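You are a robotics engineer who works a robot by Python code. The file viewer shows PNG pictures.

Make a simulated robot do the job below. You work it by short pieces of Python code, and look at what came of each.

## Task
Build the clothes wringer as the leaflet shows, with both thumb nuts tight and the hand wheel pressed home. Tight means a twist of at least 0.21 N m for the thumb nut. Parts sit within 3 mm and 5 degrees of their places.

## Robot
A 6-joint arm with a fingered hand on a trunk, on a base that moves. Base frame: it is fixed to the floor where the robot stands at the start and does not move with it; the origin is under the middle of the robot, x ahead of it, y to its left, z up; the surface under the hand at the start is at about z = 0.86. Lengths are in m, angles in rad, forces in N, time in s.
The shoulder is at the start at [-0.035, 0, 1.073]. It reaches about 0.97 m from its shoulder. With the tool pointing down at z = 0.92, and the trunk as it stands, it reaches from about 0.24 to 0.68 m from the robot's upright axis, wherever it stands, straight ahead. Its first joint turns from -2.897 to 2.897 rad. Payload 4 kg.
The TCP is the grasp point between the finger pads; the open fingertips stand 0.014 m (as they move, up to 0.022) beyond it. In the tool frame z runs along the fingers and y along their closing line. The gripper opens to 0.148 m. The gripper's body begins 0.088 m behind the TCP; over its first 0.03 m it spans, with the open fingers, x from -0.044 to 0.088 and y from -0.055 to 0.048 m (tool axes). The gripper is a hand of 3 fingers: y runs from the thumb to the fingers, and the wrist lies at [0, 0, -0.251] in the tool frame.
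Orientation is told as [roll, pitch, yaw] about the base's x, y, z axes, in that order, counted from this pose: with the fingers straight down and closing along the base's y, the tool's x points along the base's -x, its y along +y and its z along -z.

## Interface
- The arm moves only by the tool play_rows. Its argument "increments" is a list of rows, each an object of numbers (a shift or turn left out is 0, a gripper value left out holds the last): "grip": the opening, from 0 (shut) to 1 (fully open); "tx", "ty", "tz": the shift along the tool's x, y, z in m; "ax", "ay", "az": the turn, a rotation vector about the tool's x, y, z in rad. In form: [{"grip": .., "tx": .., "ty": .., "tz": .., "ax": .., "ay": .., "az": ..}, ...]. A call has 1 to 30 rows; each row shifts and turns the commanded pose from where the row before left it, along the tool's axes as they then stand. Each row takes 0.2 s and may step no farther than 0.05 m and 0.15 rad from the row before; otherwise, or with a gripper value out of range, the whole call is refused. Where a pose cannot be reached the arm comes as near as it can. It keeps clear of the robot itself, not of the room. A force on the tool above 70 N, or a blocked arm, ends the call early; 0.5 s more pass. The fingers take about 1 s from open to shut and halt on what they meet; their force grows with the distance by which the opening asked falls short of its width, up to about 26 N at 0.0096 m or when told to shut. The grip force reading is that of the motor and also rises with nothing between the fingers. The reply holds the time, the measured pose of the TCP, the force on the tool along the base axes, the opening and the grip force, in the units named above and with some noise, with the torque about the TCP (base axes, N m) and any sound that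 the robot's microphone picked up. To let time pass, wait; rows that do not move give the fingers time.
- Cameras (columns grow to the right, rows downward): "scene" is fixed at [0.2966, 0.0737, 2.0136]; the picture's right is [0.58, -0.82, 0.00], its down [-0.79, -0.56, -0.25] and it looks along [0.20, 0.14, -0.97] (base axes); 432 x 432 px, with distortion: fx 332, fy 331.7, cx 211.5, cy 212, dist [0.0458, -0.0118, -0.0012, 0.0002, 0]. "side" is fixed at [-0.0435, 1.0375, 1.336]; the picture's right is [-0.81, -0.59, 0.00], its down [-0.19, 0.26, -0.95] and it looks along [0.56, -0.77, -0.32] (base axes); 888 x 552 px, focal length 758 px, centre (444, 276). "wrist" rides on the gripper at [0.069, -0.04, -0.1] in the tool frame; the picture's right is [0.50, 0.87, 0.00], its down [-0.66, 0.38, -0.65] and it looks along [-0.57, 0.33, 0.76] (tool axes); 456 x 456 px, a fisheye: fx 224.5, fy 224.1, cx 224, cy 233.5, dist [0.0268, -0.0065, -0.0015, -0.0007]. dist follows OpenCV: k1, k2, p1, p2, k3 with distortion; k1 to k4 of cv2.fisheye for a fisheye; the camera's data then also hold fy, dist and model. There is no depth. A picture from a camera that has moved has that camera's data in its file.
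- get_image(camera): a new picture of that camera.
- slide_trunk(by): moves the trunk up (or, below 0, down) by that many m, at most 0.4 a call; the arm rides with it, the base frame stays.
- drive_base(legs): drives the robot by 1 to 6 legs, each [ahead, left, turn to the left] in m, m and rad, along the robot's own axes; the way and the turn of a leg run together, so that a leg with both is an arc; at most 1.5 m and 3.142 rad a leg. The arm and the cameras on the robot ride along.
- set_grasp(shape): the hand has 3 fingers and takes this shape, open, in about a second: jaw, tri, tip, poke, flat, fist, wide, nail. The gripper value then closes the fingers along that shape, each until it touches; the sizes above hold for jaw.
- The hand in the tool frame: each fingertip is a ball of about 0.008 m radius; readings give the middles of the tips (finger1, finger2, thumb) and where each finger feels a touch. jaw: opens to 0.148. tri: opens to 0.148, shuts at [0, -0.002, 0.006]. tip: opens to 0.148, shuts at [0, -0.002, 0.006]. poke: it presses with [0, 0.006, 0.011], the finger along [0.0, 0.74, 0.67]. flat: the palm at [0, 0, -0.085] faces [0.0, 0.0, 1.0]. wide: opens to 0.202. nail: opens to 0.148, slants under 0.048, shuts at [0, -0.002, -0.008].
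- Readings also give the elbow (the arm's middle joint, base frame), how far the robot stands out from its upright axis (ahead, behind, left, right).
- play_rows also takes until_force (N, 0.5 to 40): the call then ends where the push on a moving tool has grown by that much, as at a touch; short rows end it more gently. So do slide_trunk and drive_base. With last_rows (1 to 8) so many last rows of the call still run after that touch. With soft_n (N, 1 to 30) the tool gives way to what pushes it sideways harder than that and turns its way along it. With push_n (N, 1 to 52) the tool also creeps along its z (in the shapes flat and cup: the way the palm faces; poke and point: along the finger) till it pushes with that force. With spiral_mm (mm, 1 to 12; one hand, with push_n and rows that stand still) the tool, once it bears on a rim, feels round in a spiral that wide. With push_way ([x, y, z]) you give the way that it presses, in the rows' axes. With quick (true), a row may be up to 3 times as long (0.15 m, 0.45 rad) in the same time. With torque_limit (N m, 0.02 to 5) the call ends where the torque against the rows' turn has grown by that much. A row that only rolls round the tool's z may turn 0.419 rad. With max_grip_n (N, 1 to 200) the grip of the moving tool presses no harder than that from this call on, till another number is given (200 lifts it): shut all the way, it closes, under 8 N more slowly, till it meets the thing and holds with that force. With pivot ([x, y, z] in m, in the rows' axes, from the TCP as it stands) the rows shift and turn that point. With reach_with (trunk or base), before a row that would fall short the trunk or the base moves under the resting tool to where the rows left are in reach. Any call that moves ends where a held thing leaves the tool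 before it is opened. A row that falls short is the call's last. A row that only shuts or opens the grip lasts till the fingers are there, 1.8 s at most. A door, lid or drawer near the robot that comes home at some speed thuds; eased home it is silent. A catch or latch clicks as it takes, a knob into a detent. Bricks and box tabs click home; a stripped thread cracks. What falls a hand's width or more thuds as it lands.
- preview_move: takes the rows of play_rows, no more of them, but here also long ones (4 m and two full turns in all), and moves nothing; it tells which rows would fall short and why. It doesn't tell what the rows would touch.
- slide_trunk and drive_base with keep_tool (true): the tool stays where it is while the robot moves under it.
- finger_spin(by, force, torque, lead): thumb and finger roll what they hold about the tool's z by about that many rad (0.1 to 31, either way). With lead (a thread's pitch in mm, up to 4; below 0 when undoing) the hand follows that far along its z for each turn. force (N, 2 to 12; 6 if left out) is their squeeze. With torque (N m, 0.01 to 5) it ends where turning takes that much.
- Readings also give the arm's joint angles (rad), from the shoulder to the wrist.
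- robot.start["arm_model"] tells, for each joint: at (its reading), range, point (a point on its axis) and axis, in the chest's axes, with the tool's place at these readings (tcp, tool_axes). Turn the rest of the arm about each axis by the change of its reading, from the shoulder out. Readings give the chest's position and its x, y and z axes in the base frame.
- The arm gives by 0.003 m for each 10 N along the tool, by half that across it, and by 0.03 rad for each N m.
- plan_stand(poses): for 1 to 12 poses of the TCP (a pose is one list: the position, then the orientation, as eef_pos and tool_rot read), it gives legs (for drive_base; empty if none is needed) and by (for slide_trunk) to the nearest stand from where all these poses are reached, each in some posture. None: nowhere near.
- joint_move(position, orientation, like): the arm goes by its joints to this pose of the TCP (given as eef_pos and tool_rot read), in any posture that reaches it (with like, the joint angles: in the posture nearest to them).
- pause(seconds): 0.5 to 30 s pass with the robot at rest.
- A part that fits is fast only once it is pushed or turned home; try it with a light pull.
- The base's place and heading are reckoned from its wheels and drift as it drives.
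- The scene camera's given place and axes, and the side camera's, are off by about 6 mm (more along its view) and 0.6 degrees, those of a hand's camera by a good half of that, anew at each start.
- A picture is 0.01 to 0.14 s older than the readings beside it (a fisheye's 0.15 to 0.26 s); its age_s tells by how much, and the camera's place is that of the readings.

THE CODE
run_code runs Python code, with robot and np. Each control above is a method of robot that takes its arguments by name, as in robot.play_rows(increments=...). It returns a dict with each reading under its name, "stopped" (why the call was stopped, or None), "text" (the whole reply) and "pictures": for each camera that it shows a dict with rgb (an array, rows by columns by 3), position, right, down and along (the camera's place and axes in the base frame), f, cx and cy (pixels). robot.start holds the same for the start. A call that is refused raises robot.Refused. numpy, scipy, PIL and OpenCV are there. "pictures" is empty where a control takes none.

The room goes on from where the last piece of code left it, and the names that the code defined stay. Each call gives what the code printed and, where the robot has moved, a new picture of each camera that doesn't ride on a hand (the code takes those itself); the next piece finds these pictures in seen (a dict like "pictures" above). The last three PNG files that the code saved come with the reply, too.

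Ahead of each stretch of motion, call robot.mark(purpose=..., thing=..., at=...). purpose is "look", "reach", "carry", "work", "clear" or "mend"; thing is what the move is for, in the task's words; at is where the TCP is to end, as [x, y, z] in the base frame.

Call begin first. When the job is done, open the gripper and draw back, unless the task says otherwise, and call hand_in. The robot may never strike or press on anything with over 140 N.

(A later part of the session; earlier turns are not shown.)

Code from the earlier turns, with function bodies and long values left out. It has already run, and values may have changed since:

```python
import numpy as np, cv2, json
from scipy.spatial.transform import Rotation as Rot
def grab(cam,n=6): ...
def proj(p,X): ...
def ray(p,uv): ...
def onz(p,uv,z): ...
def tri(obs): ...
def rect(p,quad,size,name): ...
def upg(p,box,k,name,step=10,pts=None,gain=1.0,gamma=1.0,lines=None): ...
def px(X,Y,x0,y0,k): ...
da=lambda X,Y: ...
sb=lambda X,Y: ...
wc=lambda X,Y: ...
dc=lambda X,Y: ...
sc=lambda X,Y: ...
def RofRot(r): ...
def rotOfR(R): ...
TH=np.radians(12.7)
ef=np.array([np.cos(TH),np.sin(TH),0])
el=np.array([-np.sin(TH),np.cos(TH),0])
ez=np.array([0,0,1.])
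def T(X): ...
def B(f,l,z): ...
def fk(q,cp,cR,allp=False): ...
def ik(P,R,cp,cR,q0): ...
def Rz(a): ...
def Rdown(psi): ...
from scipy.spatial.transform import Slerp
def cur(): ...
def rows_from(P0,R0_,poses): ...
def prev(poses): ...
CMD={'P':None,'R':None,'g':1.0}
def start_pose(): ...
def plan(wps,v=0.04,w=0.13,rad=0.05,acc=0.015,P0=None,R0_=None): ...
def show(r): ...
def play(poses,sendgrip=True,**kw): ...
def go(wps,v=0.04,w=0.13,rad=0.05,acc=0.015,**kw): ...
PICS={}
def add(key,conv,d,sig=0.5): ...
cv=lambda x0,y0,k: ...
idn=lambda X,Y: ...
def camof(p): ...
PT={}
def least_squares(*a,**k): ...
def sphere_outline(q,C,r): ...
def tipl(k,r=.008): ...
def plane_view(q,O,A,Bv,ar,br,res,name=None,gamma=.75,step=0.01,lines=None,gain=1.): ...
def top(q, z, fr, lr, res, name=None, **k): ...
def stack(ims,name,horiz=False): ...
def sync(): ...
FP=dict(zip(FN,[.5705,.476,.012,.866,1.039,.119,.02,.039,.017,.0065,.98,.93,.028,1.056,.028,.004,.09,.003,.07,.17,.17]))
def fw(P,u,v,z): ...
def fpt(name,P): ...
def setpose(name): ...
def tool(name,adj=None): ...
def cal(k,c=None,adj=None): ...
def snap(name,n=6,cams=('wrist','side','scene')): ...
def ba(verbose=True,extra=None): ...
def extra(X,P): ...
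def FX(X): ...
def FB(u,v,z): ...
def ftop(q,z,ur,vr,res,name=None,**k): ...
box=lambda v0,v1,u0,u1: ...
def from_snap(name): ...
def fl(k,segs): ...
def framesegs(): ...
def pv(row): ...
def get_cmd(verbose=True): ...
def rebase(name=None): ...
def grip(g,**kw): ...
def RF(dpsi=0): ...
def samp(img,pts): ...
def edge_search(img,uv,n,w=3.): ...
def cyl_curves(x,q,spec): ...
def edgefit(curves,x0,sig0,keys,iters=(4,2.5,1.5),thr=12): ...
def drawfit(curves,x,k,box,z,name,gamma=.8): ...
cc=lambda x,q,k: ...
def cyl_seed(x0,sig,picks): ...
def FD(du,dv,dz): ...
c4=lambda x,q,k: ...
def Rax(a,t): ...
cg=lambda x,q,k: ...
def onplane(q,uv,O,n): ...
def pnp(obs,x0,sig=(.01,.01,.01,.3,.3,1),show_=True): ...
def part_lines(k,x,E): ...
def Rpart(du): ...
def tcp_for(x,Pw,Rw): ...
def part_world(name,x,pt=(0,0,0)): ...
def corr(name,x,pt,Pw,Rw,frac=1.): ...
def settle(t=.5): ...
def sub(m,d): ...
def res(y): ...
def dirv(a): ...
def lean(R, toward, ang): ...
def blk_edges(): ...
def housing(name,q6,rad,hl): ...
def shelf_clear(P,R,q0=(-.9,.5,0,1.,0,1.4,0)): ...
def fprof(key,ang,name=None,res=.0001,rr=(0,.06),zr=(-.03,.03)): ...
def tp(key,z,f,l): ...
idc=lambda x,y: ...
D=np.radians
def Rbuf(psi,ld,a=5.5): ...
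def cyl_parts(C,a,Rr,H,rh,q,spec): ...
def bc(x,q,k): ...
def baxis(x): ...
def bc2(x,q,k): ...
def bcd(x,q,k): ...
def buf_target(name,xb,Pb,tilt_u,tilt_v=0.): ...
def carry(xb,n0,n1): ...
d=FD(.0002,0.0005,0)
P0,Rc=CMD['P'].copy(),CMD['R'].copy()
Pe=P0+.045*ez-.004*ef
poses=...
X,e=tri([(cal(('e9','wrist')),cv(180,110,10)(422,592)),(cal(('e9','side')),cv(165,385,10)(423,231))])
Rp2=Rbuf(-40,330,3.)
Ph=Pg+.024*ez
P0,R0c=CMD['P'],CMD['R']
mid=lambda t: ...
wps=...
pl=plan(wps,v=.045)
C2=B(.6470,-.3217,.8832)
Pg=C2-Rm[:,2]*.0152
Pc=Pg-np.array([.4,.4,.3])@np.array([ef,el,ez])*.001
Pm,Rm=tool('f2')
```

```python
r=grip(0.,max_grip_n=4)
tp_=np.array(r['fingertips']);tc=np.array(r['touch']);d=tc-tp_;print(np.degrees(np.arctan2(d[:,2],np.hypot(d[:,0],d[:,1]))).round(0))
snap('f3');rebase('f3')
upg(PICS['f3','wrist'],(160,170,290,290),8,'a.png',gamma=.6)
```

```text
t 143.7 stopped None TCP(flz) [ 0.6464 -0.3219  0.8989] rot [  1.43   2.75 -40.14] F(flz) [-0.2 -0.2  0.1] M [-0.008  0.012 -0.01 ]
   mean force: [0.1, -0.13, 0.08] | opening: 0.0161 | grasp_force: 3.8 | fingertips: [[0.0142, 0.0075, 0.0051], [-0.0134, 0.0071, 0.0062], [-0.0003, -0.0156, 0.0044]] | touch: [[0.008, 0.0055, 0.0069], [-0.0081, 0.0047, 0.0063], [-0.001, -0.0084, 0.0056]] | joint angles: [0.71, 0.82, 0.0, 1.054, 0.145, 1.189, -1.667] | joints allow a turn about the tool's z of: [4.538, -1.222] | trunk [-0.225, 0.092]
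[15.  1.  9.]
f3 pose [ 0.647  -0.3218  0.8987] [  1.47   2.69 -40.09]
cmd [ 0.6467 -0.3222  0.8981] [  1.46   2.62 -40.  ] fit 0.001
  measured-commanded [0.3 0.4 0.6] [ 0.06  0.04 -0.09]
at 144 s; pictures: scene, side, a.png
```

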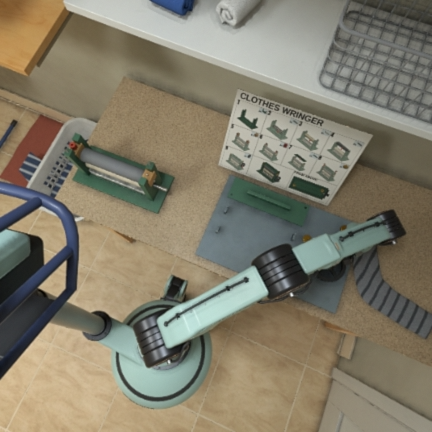

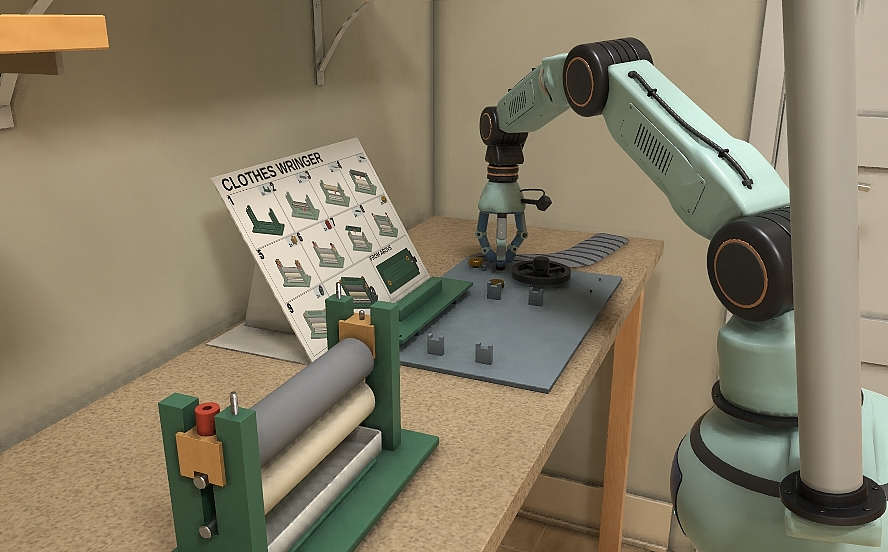

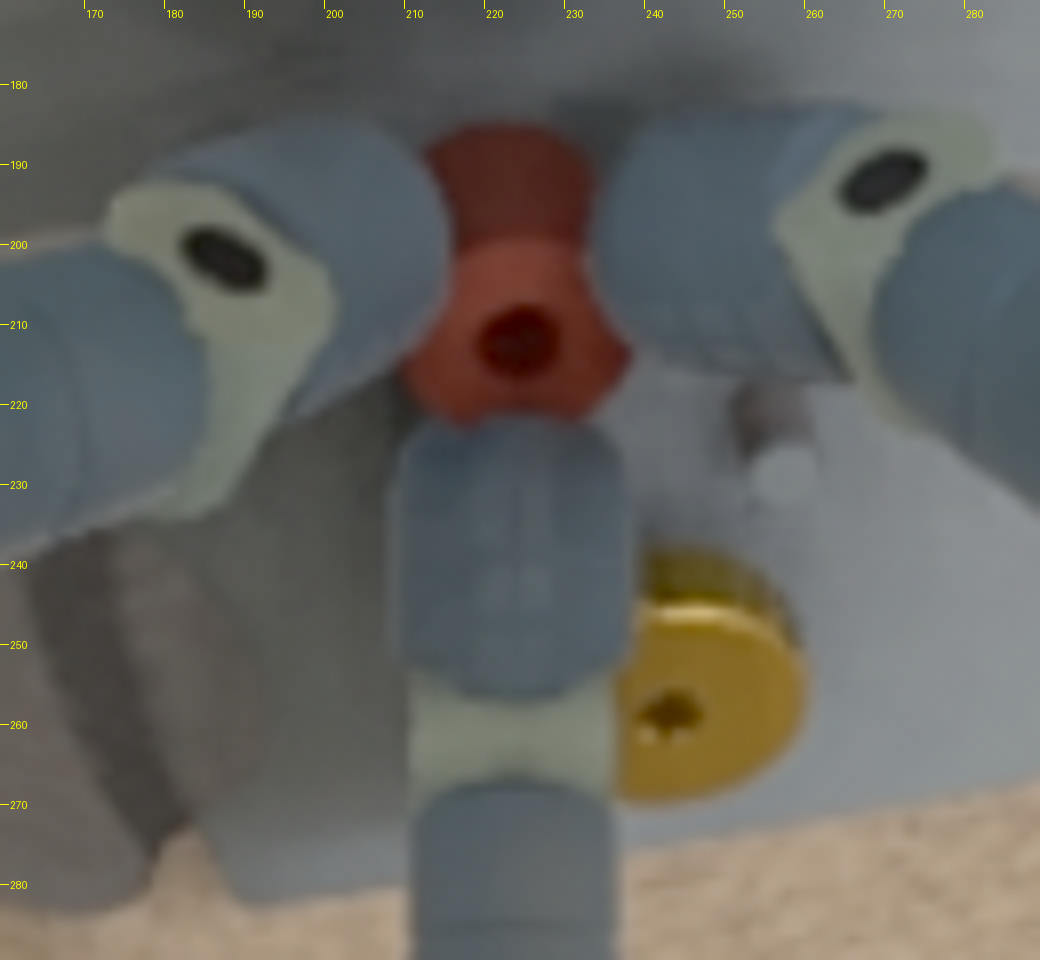

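```python
RR=Rbuf(30+np.degrees(FP['yaw']),330,3.)
pinR=PT['pinR'].copy()
Ph=pinR+(.007+.020)*ez-RR[:,2]*.0145
P0,R0c=CMD['P'],CMD['R']
mid=lambda t:Slerp([0,1],Rot.from_matrix([R0c,RR]))(t).as_matrix()
wps=[(P0+.05*ez,R0c,None),(B(.635,-.23,1.02),mid(.1),None),(B(.572,.22,1.112),mid(.9),None),(Ph+.040*ez,RR,None),(Ph,RR,None)]
pl=plan(wps,v=.04,acc=.006,rad=.04)
print(len(pl),[T(p[0]).round(3) for p in pl[-8:]])
robot.mark(purpose='carry',thing='red buffer',at=[float(x) for x in Ph-.009*ez])
play(pl,sendgrip=False);settle();snap('f4');rebase('f4')
upg(PICS['f4','wrist'],(170,140,280,250),9,'a.png',gamma=.6,pts=proj(cal(('f4','wrist')),pinR))
upg(PICS['f4','side'],(325,270,400,340),13,'b.png',gamma=.7,pts=proj(cal(('f4','side')),pinR))
```

```text
27 [array([0.572, 0.242, 1.111]), array([0.571, 0.281, 1.111]), array([0.571, 0.313, 1.11 ]), array([0.571, 0.339, 1.109]), array([0.571, 0.348, 1.097]), array([0.57 , 0.349, 1.083]), array([0.57 , 0.349, 1.073]), array([0.57 , 0.349, 1.07 ])]
t 149.5 stopped None TCP(flz) [0.5702 0.3484 1.0703] rot [ 1.55  2.46 31.25] F(flz) [-0.2  0.4 -0.4] M [-0.002 -0.01   0.02 ]
   opening: 0.0156 | grasp_force: 3.9 | fingertips: [[0.0135, 0.0084, 0.0042], [-0.0134, 0.0071, 0.0062], [-0.0003, -0.0156, 0.0044]] | touch: [[0.0067, 0.0069, 0.0071], [-0.0087, 0.0034, 0.006], [-0.0011, -0.0094, 0.0057]] | joint angles: [-0.618, 0.188, 0.0, 1.63, -0.072, 1.23, -1.51] | joints allow a turn about the tool's z of: [4.363, -1.396] | trunk [-0.225, 0.092]
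t 150.0 stopped None TCP(flz) [0.5702 0.3483 1.0707] rot [ 1.55  2.46 31.25] F(flz) [0.  0.5 0.2] M [ 0.    0.   -0.01]
   mean force: [0.11, -0.02, -0.31] | opening: 0.0156 | grasp_force: 3.8 | fingertips: [[0.0135, 0.0084, 0.0042], [-0.0134, 0.0071, 0.0062], [-0.0003, -0.0156, 0.0044]] | touch: [[0.0074, 0.0061, 0.0069], [-0.009, 0.004, 0.006], [-0.0018, -0.0088, 0.0061]] | joint angles: [-0.618, 0.187, 0.0, 1.63, -0.072, 1.229, -1.51] | trunk [-0.225, 0.092]
f4 pose [0.5702 0.349  1.0703] [ 1.58  2.41 31.24]
cmd [0.5698 0.3489 1.0692] [ 1.44  2.61 31.24] fit 0.0011
  measured-commanded [0.4 0.1 1.2] [ 0.21 -0.1  -0.01]
at 150 s; pictures: scene, side, a.png, b.png
```

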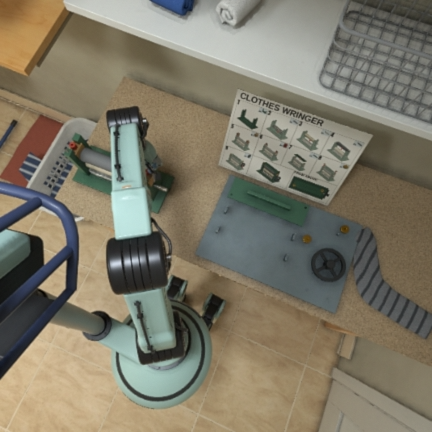

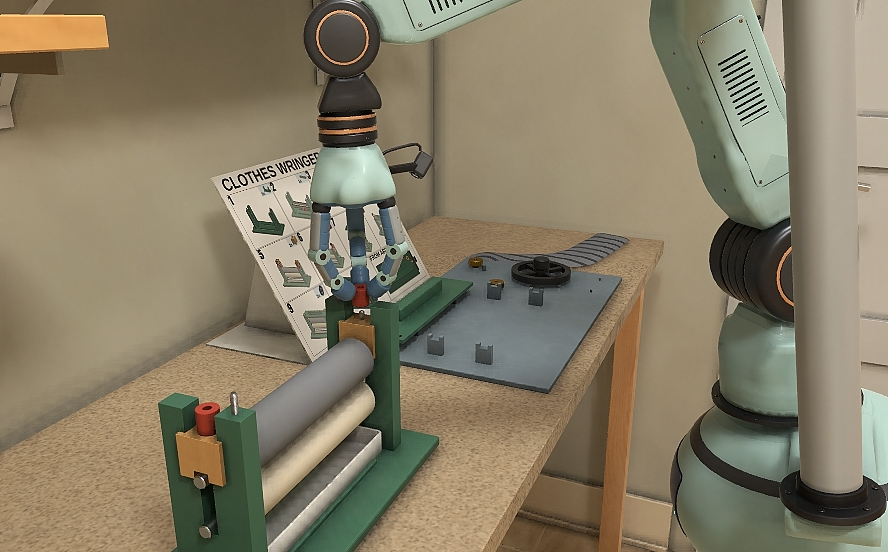

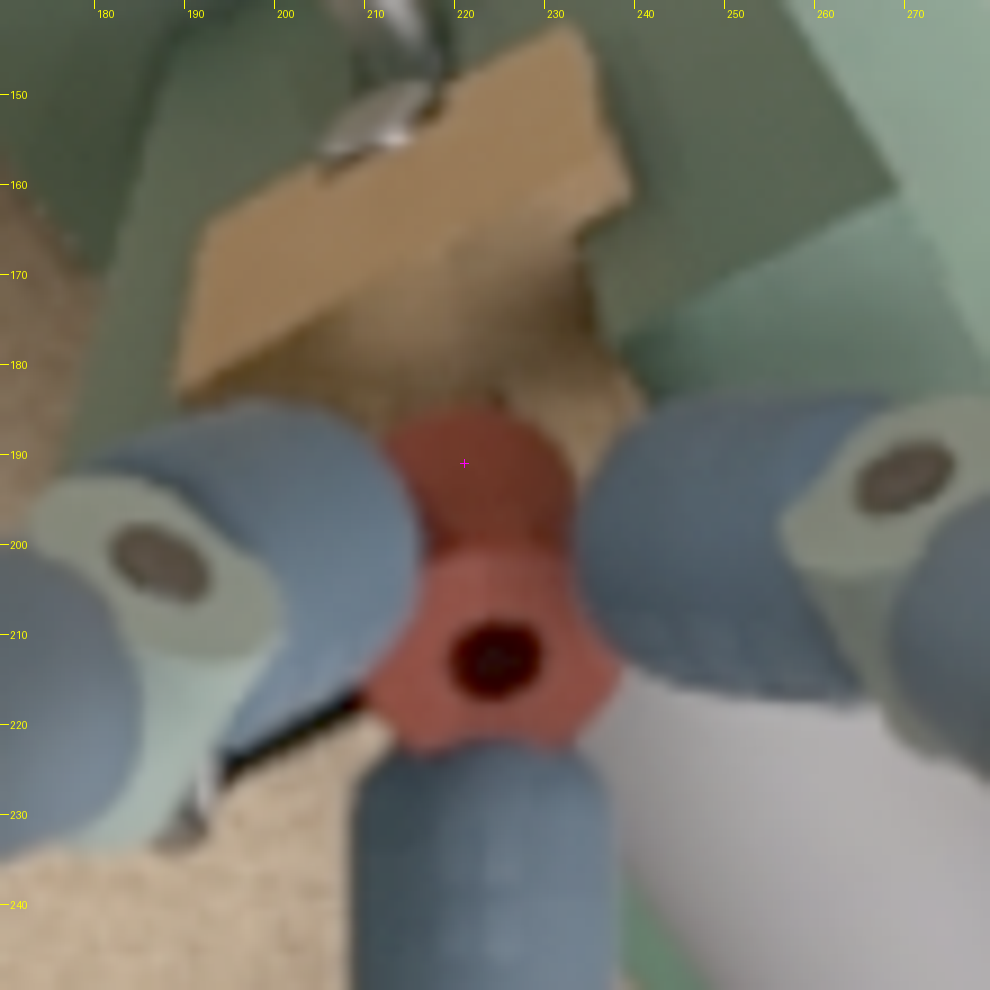

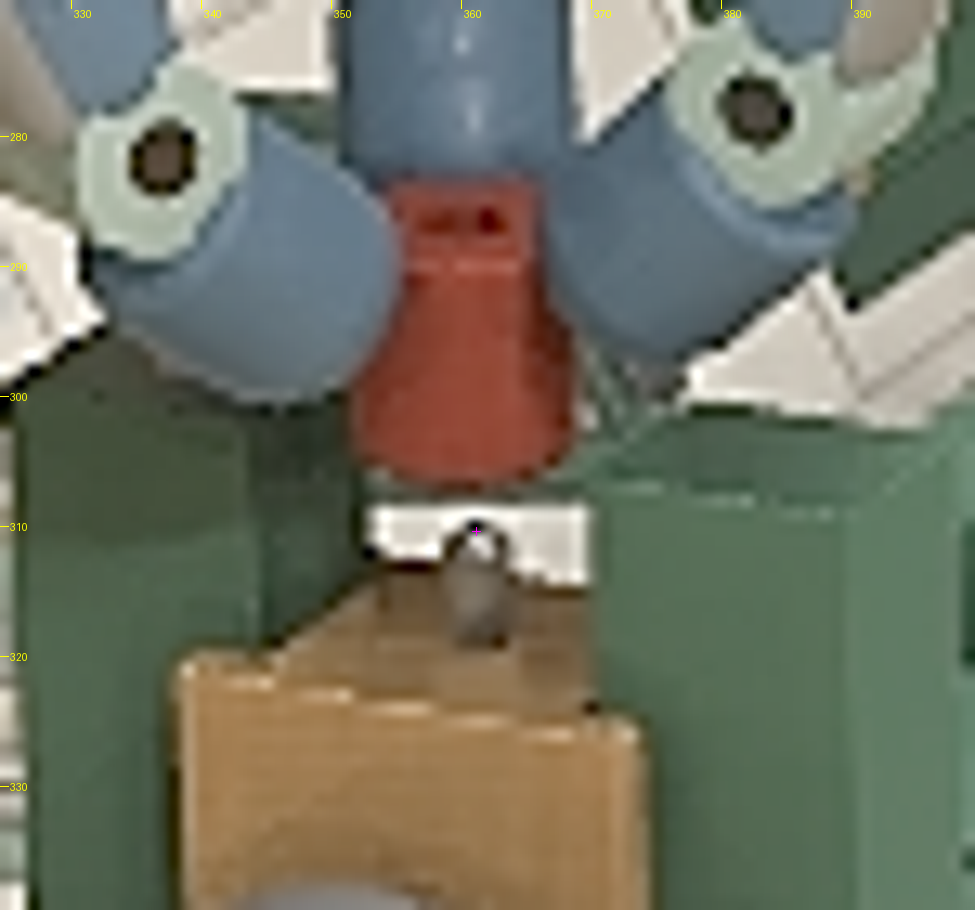

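```python
SP={('f4','wrist'):[('bot',(-55,65)),('hole',(0,350)),('top',(-25,25)),('top',(105,150)),('top',(210,255))],
    ('f4','side'):[('sil',(1,.8,.97)),('sil',(-1,.75,.97)),('bot',(-75,75)),('top',(-20,20))]}
x0=np.r_[FX(pinR+.0075*ez),0,0]
xb=edgefit(bc2,x0,[.003,.003,.003,.08,.08],list(SP),iters=(2.5,1.5,1.2),thr=8);print(np.degrees(xb[3:]),FX(pinR))
SPd={k:[('top',(0,350)),('hole',(0,350)),('sil',(1,0,1)),('sil',(-1,0,1)),('bot',(-90,90))] for k in SP}
k=('f4','wrist');q=cal(k)
fs=[((-FP['W'],-FP['a']-FP['t'],FP['zt']),(-FP['w1'],-FP['a']-FP['t'],FP['zt'])),((-FP['w1'],-FP['a']-FP['t'],FP['zt']),(-FP['w1'],-FP['a']-FP['t'],1.018)),((-FP['W'],-FP['a']-FP['t'],FP['zt']),(-FP['W'],-FP['a']-FP['t'],1.0)),((-FP['W'],-FP['a']-FP['t'],FP['zt']),(-FP['W'],-FP['a'],FP['zt'])),((FP['W'],-FP['a']-FP['t'],FP['zt']),(FP['W'],-FP['a']-FP['t'],1.0)),((-FP['w1'],-FP['a']-FP['t'],FP['zt']),(-FP['w1'],-FP['a'],FP['zt']))]
upg(PICS[k],(170,140,280,250),9,'a.png',gamma=.6,lines=[proj(q,c) for c in bcd(xb,q,k)]+fl(k,fs),pts=proj(q,[pinR,pinR-.0095*ez]))
drawfit(bcd,xb,('f4','side'),(340,275,385,325),18,'b.png')
```

```text
fit [   0.7 -127.7 1035.4  -51.    63.9] sd [ 0.2  0.3  0.2 14.3 13.3] med 0.31
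[-2.922   3.6584] [ 0.0002 -0.1281  1.0284]
at 150 s; pictures: a.png, b.png
```

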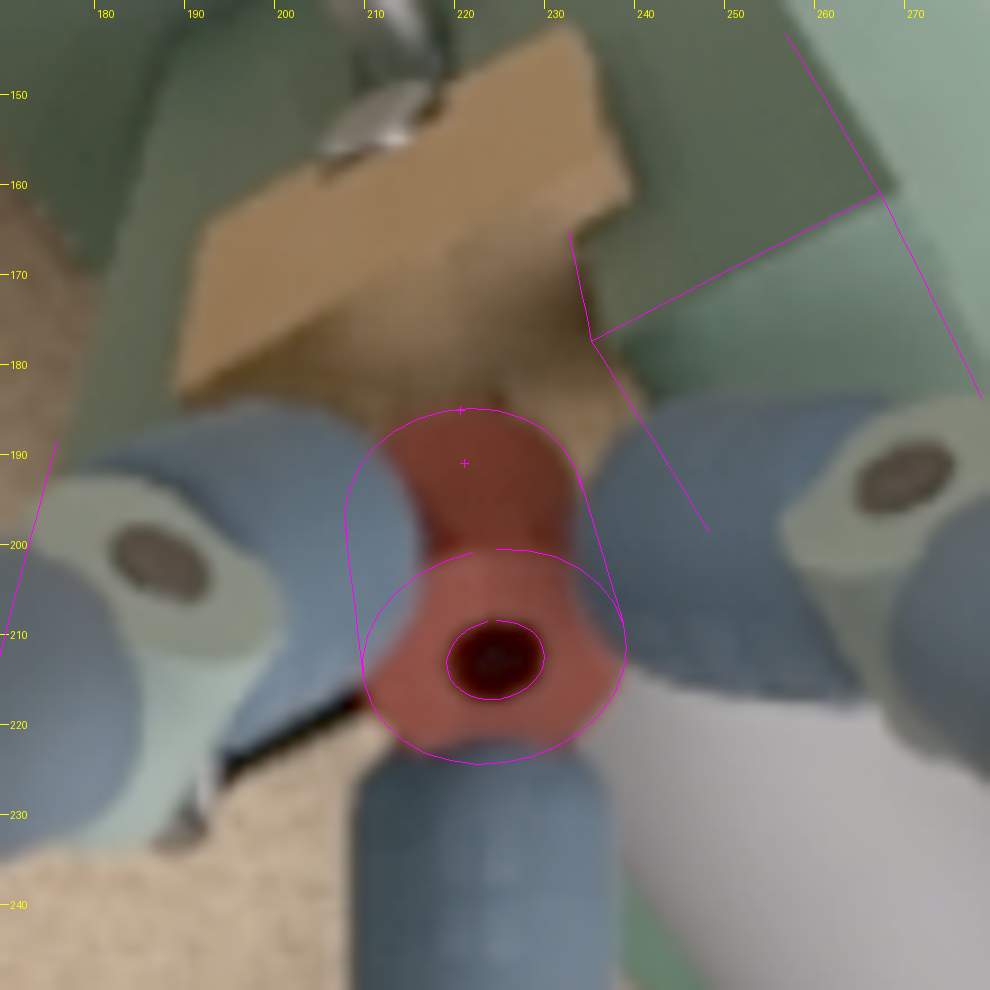

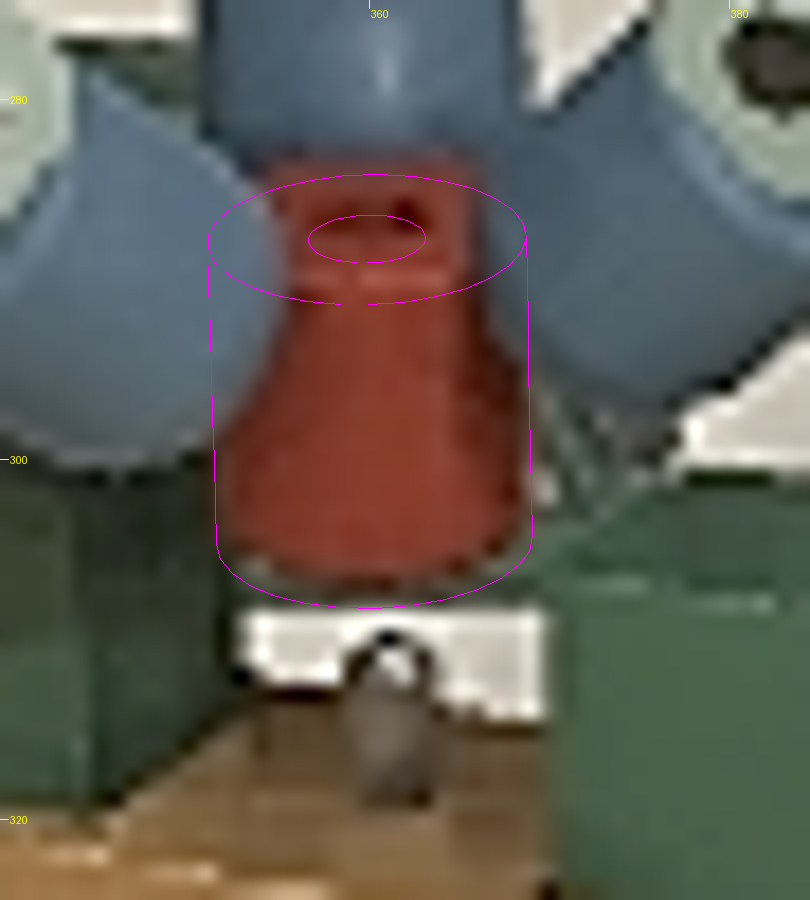

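```python
xbc=np.r_[FX(pinR)+np.array([.0010,-.0009,.0080]),D(-3.3),D(2.3)]
Pt,Rt=buf_target('f4',xbc,pinR+.0025*ez,D(.3),D(0))
Pm,Rm=tool('f4')
Rt=Rt@Rm.T@CMD['R'];Pt=Pt-np.array([.4,.1,.8])@np.array([ef,el,ez])*.001
print(T(Pt),np.degrees(rotOfR(Rz(-TH)@Rt)))
pl=plan([(Pt,Rt,None)],v=.02,w=.065,acc=.005);print(len(pl))
play(pl,sendgrip=False);settle();snap('f5');rebase('f5')
x5=carry(xb,'f4','f5');print(x5[:3]*1000,np.degrees(x5[3:]))
k=('f5','wrist');q=cal(k)
SPd={('f5',c):[('top',(0,350)),('hole',(0,350)),('sil',(1,0,1)),('sil',(-1,0,1)),('bot',(-90,90))] for c in('wrist','side')}
upg(PICS[k],(170,140,280,250),9,'a.png',gamma=.6,lines=[proj(q,c) for c in bcd(x5,q,k)]+fl(k,fs),pts=proj(q,[pinR,pinR-.0095*ez,FB(*x5[:3])]))
upg(PICS['f5','side'],(340,275,385,325),18,'b.png',gamma=.7,pts=proj(cal(('f5','side')),[pinR+ez*k for k in(.004,.002,0,-.005,-.010)]))
```

```text
[0.5709 0.3485 1.064 ] [ 5.2475  4.5584 31.463 ]
5
t 151.2 stopped None TCP(flz) [0.5708 0.3485 1.0641] rot [ 5.04  4.58 31.42] F(flz) [ 0.1 -0.5  0.7] M [-0.022 -0.005 -0.02 ]
   opening: 0.0155 | grasp_force: 3.4 | fingertips: [[0.0139, 0.0074, 0.0064], [-0.013, 0.0069, 0.0053], [0.0004, -0.0152, 0.0058]] | touch: [[0.0065, 0.0054, 0.0071], [-0.0084, 0.0039, 0.0059], [-0.0007, -0.0095, 0.0064]] | joint angles: [-0.581, 0.216, 0.0, 1.602, -0.003, 1.264, -1.569] | joints allow a turn about the tool's z of: [4.538, -1.396] | trunk [-0.225, 0.092]
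t 151.7 stopped None TCP(flz) [0.5708 0.3485 1.0642] rot [ 5.04  4.58 31.42] F(flz) [-0.4 -0.4 -0.2] M [-0.009 -0.039 -0.01 ]
   mean force: [-0.29, 0.03, -0.07] | opening: 0.0155 | grasp_force: 3.1 | fingertips: [[0.0139, 0.0074, 0.0064], [-0.013, 0.0069, 0.0053], [0.0004, -0.0152, 0.0058]] | touch: [[0.0083, 0.0066, 0.0063], [-0.008, 0.0037, 0.0057], [-0.0008, -0.0094, 0.0063]] | joint angles: [-0.581, 0.215, 0.0, 1.602, -0.003, 1.262, -1.569] | trunk [-0.225, 0.092]
f5 pose [0.5711 0.3478 1.0645] [ 5.13  4.65 31.46]
cmd [0.5713 0.3483 1.0644] [ 5.25  4.57 31.47] fit 0.0009
  measured-commanded [-0.2 -0.5  0.1] [-0.15  0.01 -0.  ]
[  -0.746  -127.81   1029.6711] [0.7966 1.7175]
at 152 s; pictures: scene, side, a.png, b.png
```

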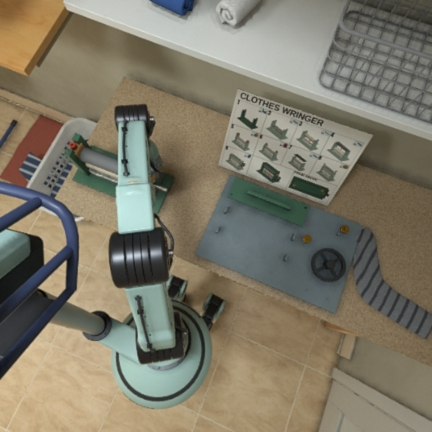

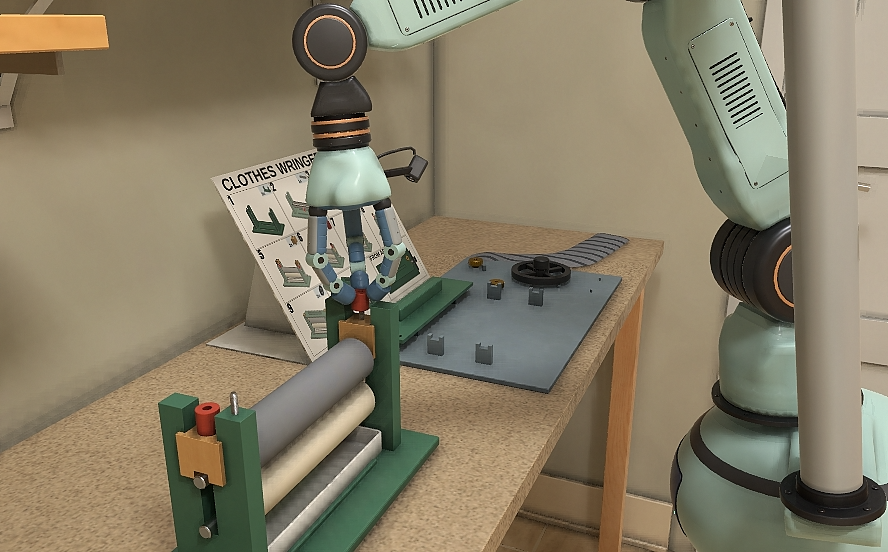

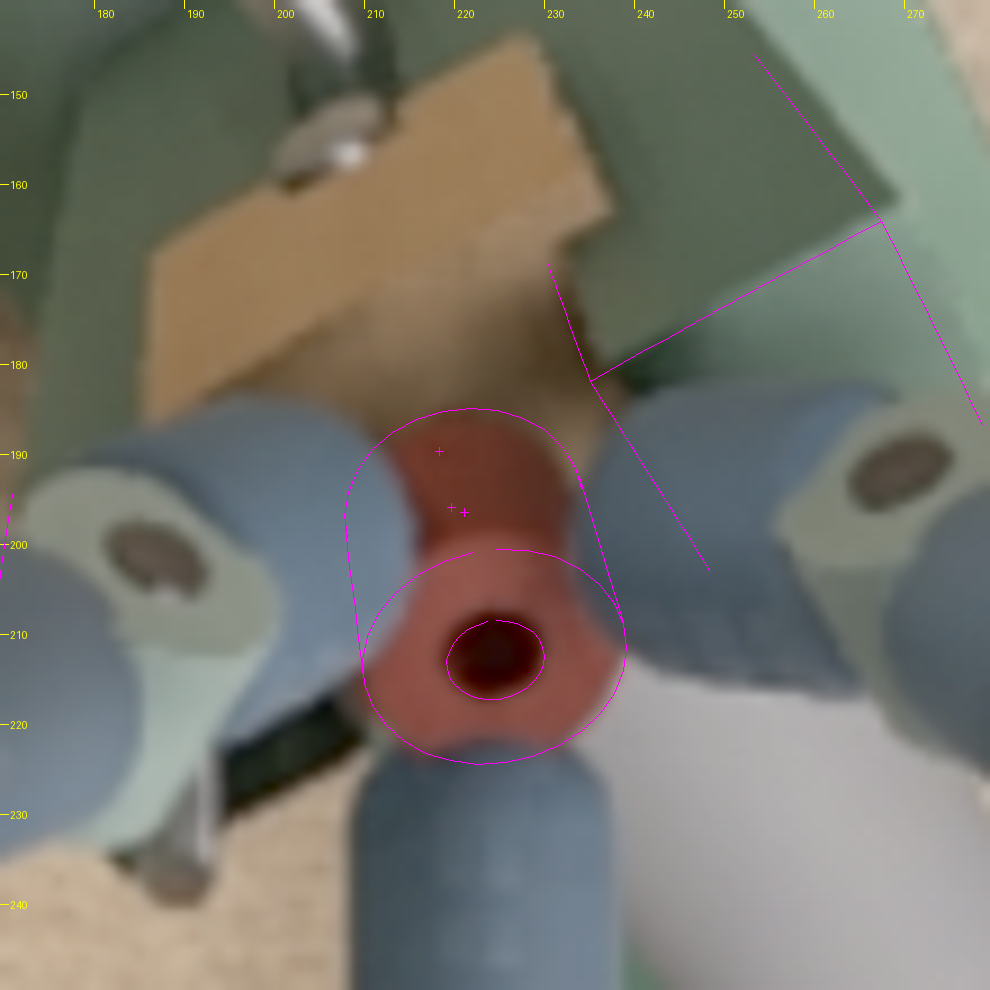

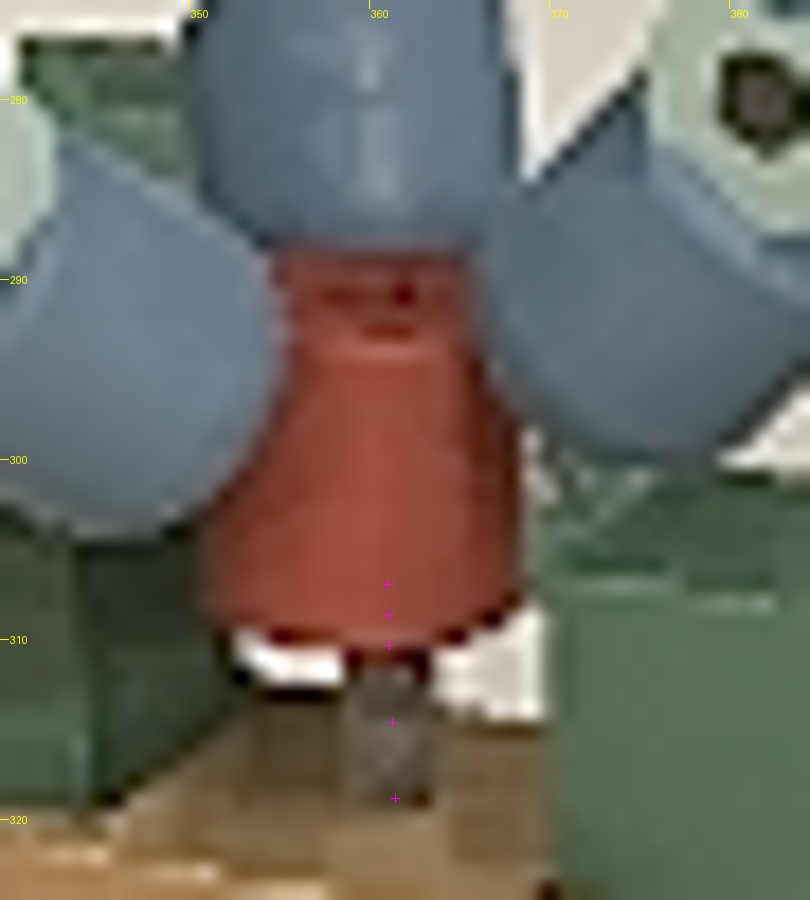

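```python
P0,Rc=CMD['P'].copy(),CMD['R'].copy()
d=FD(-.0018,0.0001,0)
poses=[(P0+d-.0005*ez,Rc,None),(P0+d-.0012*ez,Rc,None)]+[(P0+d-(.0012+.0011*i)*ez,Rc,None) for i in range(1,6)]
play(poses,sendgrip=False,until_force=4.);settle();snap('f6');rebase('f6')
x5=carry(xb,'f4','f6');print(x5[:3]*1000,np.degrees(x5[3:]))
k=('f6','wrist');q=cal(k)
SPd={('f6',c):[('top',(0,350)),('hole',(0,350)),('sil',(1,0,1)),('sil',(-1,0,1)),('bot',(-90,90))] for c in('wrist','side')}
upg(PICS[k],(170,140,280,250),9,'a.png',gamma=.6,lines=[proj(q,c) for c in bcd(x5,q,k)]+fl(k,fs),pts=proj(q,[pinR,pinR-.0095*ez,FB(*x5[:3])]))
upg(PICS['f6','side'],(340,275,385,325),18,'b.png',gamma=.7,pts=proj(cal(('f6','side')),[pinR+ez*k for k in(.004,.002,0,-.005,-.010)]))
```

```text
t 153.6 stopped None TCP(flz) [0.57   0.3495 1.0575] rot [ 5.04  4.58 31.42] F(flz) [-0.  -0.1  2.4] M [-0.005  0.022 -0.01 ]
   opening: 0.0157 | grasp_force: 3.4 | fingertips: [[0.0135, 0.0077, 0.0053], [-0.0135, 0.006, 0.0056], [0.0004, -0.0152, 0.0058]] | touch: [[0.0113, 0.0046, 0.0101], [-0.0093, 0.0035, 0.0065], [-0.0025, -0.0098, 0.0058]] | joint angles: [-0.583, 0.22, 0.0, 1.616, -0.003, 1.246, -1.567] | joints allow a turn about the tool's z of: [4.538, -1.396] | trunk [-0.225, 0.092]
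t 154.1 stopped None TCP(flz) [0.5701 0.3495 1.0576] rot [ 5.21  4.64 31.59] F(flz) [ 0.7 -0.5  2.6] M [-0.027  0.016  0.   ]
   mean force: [0.73, 0.43, 2.35] | opening: 0.0158 | grasp_force: 3.7 | fingertips: [[0.0135, 0.0077, 0.0053], [-0.0135, 0.006, 0.0056], [0.0004, -0.0152, 0.0058]] | touch: [[0.0107, 0.0046, 0.0099], [-0.0091, 0.0043, 0.0061], [-0.0018, -0.0083, 0.0058]] | joint angles: [-0.583, 0.22, 0.0, 1.614, -0.003, 1.246, -1.567] | trunk [-0.225, 0.092]
f6 pose [0.5704 0.3494 1.0583] [ 5.21  4.63 31.52]
cmd [0.5695 0.3492 1.0575] [ 5.24  4.56 31.47] fit 0.0009
  measured-commanded [0.9 0.2 0.8] [-0.07  0.04  0.06]
[  -1.4002 -126.1202 1023.4178] [0.8207 1.6413]
at 154 s; pictures: scene, side, a.png, b.png
```

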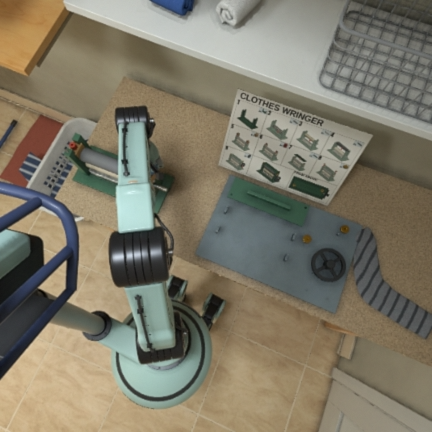

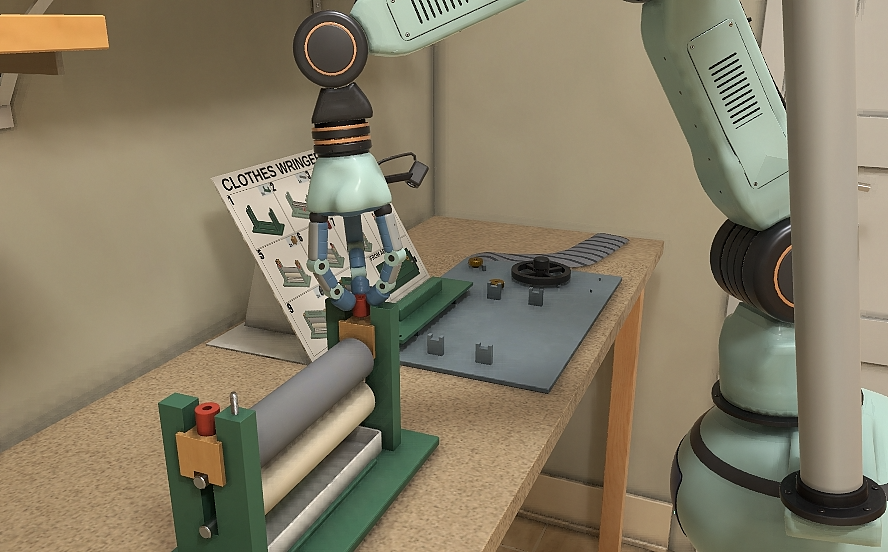

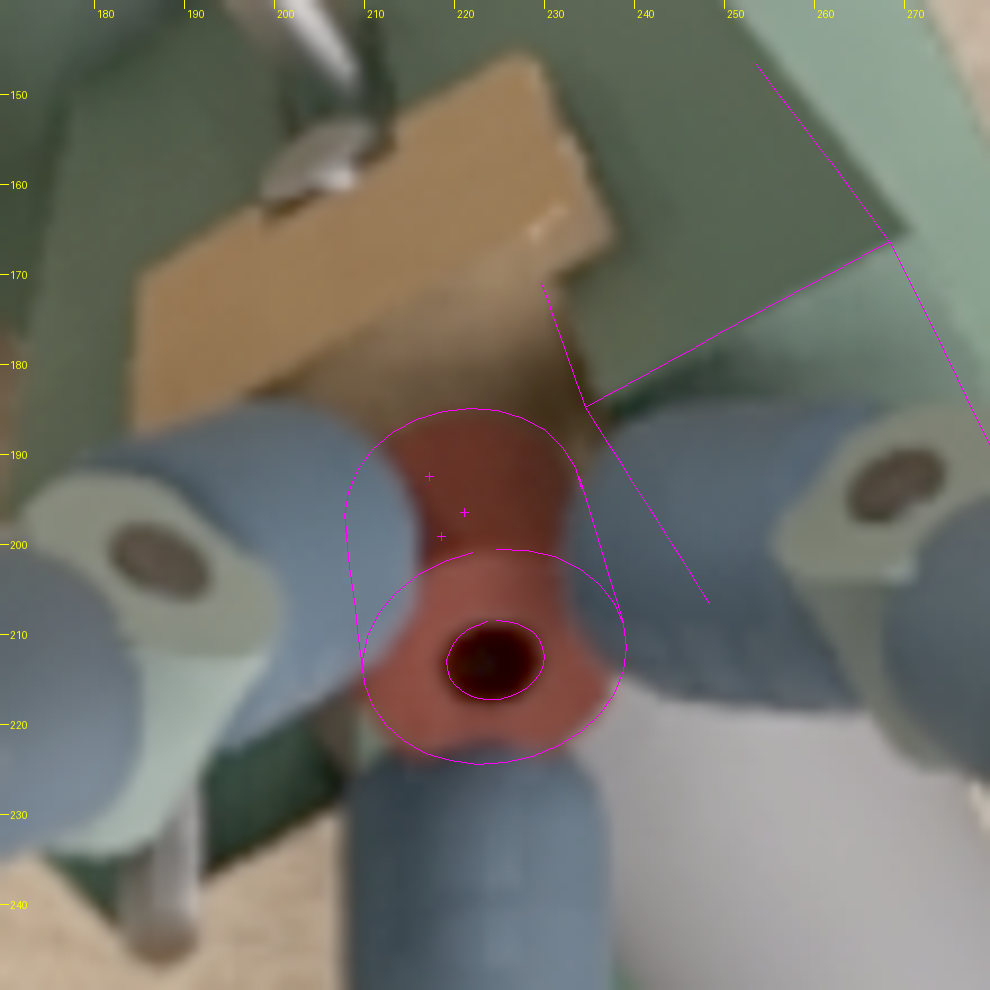

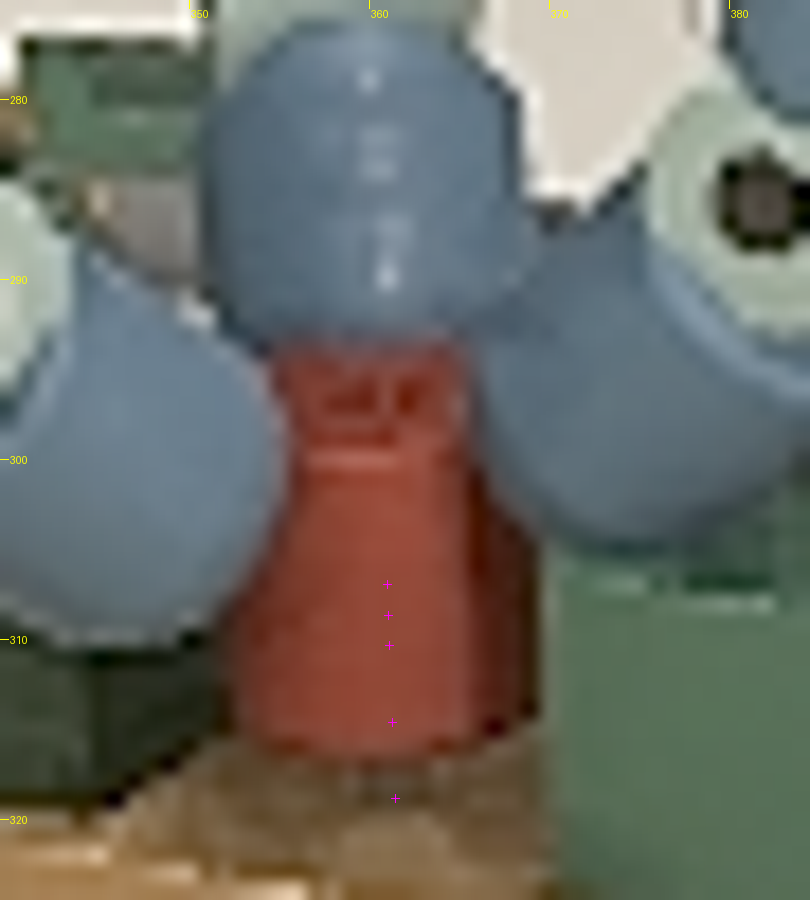

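```python
P0,Rc=CMD['P'].copy(),CMD['R'].copy()
Pe=P0+.045*ez
robot.mark(purpose='clear',thing='red buffer',at=[float(x) for x in Pe])
poses=[(P0+ez*dz,Rc,g) for dz,g in ((0.0003,.135),(.001,.17),(.003,.19),(.008,.2),(.020,.2),(.035,.2),(.045,.2))]
play(poses);settle();snap('f7');rebase('f7')
upg(PICS['f7','wrist'],(170,110,280,220),9,'a.png',gamma=.6)
upg(PICS['f7','side'],(320,270,410,350),11,'b.png',gamma=.7)
```

```text
t 156.6 stopped None TCP(flz) [0.5699 0.3476 1.1017] rot [ 5.04  4.64 31.48] F(flz) [-0.   0.3 -0.1] M [ 0.014  0.017 -0.01 ]
   opening: 0.0307 | grasp_force: 0.0 | fingertips: [[0.0203, 0.0118, 0.0061], [-0.0205, 0.0112, 0.0057], [-0.0002, -0.0228, 0.0055]] | joint angles: [-0.59, 0.19, 0.0, 1.525, -0.003, 1.363, -1.56] | joints allow a turn about the tool's z of: [4.538, -1.396] | trunk [-0.225, 0.092]
t 157.1 stopped None TCP(flz) [0.57   0.3478 1.1015] rot [ 5.04  4.64 31.48] F(flz) [-0.2  0.9  0.2] M [0.014 0.017 0.   ]
   mean force: [0.1, -0.21, -0.02] | opening: 0.0307 | grasp_force: 0.1 | fingertips: [[0.0203, 0.0118, 0.0061], [-0.0205, 0.0112, 0.0057], [-0.0002, -0.0228, 0.0055]] | joint angles: [-0.59, 0.19, 0.0, 1.525, -0.003, 1.363, -1.562] | trunk [-0.225, 0.092]
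f7 pose [0.5705 0.3486 1.1021] [ 5.09  4.63 31.46]
cmd [0.5691 0.3483 1.1025] [ 5.24  4.56 31.47] fit 0.001
  measured-commanded [ 1.4  0.3 -0.5] [-0.17 -0.02 -0.  ]
at 157 s; pictures: scene, side, a.png, b.png
```

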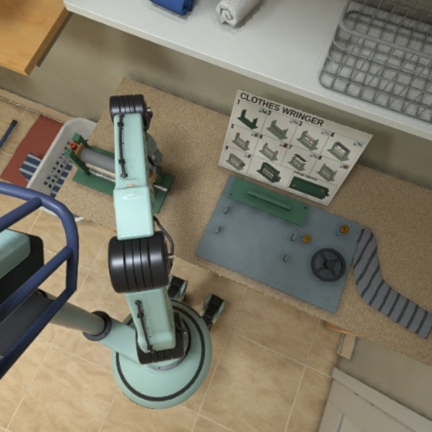

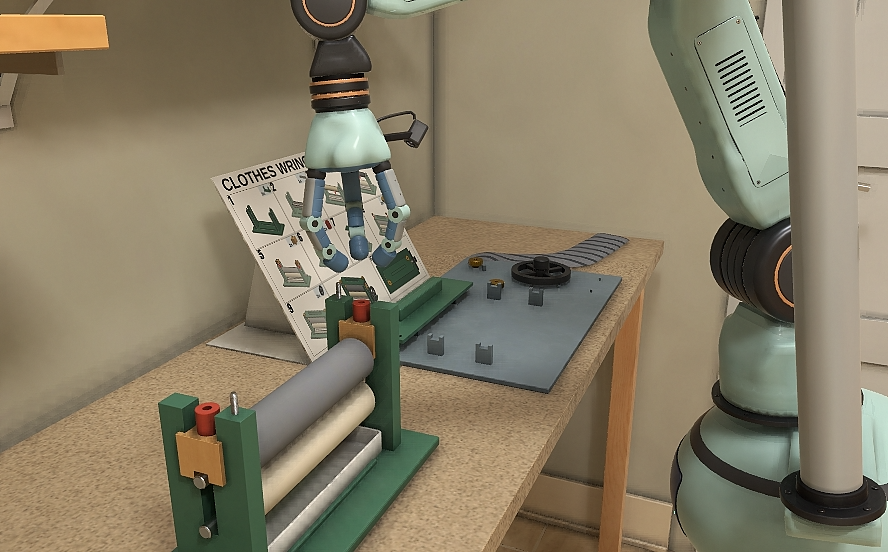

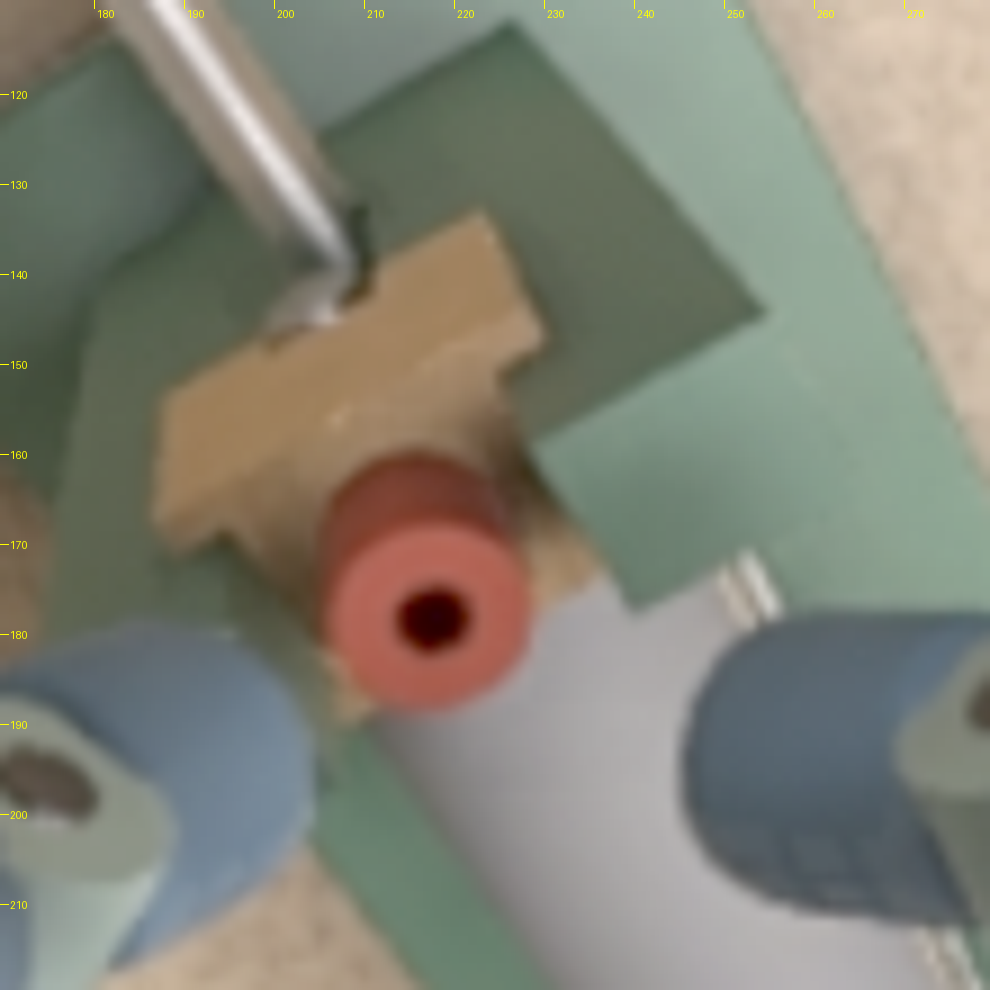

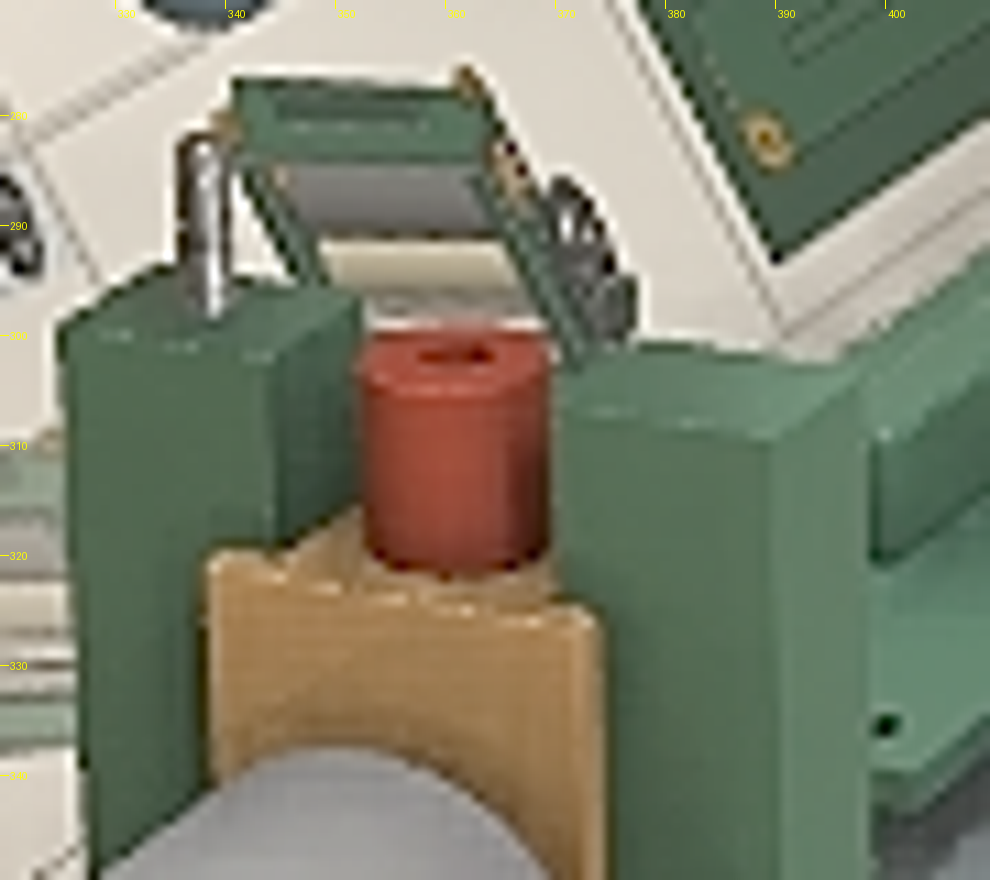

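```python
X,e=tri([(cal(('f7','wrist')),cv(170,110,9)(434,619)),(cal(('f7','side')),cv(320,270,11)(456,354))]);print('right buffer top',FX(X),e)
upg(PICS['f7','side'],(385,265,485,355),10,'a.png',gamma=.7)
stack([top((n,'wrist'),.882,(.62,.76),(.13,-.21),.00035,gamma=.7) for n in('g1','c1')],'b.png')
stack([top(('f7','scene'),.882,(.62,.76),(.13,-.21),.00035,gamma=.7),top(('t1','wrist'),.882,(.62,.76),(.13,-.21),.00035,gamma=.7)],'c.png')
```

```text
right buffer top [-0.0013 -0.1273  1.0389] [array([-0.5,  0.7]), array([0.6, 0.2])]
at 157 s; pictures: a.png, b.png, c.png
```

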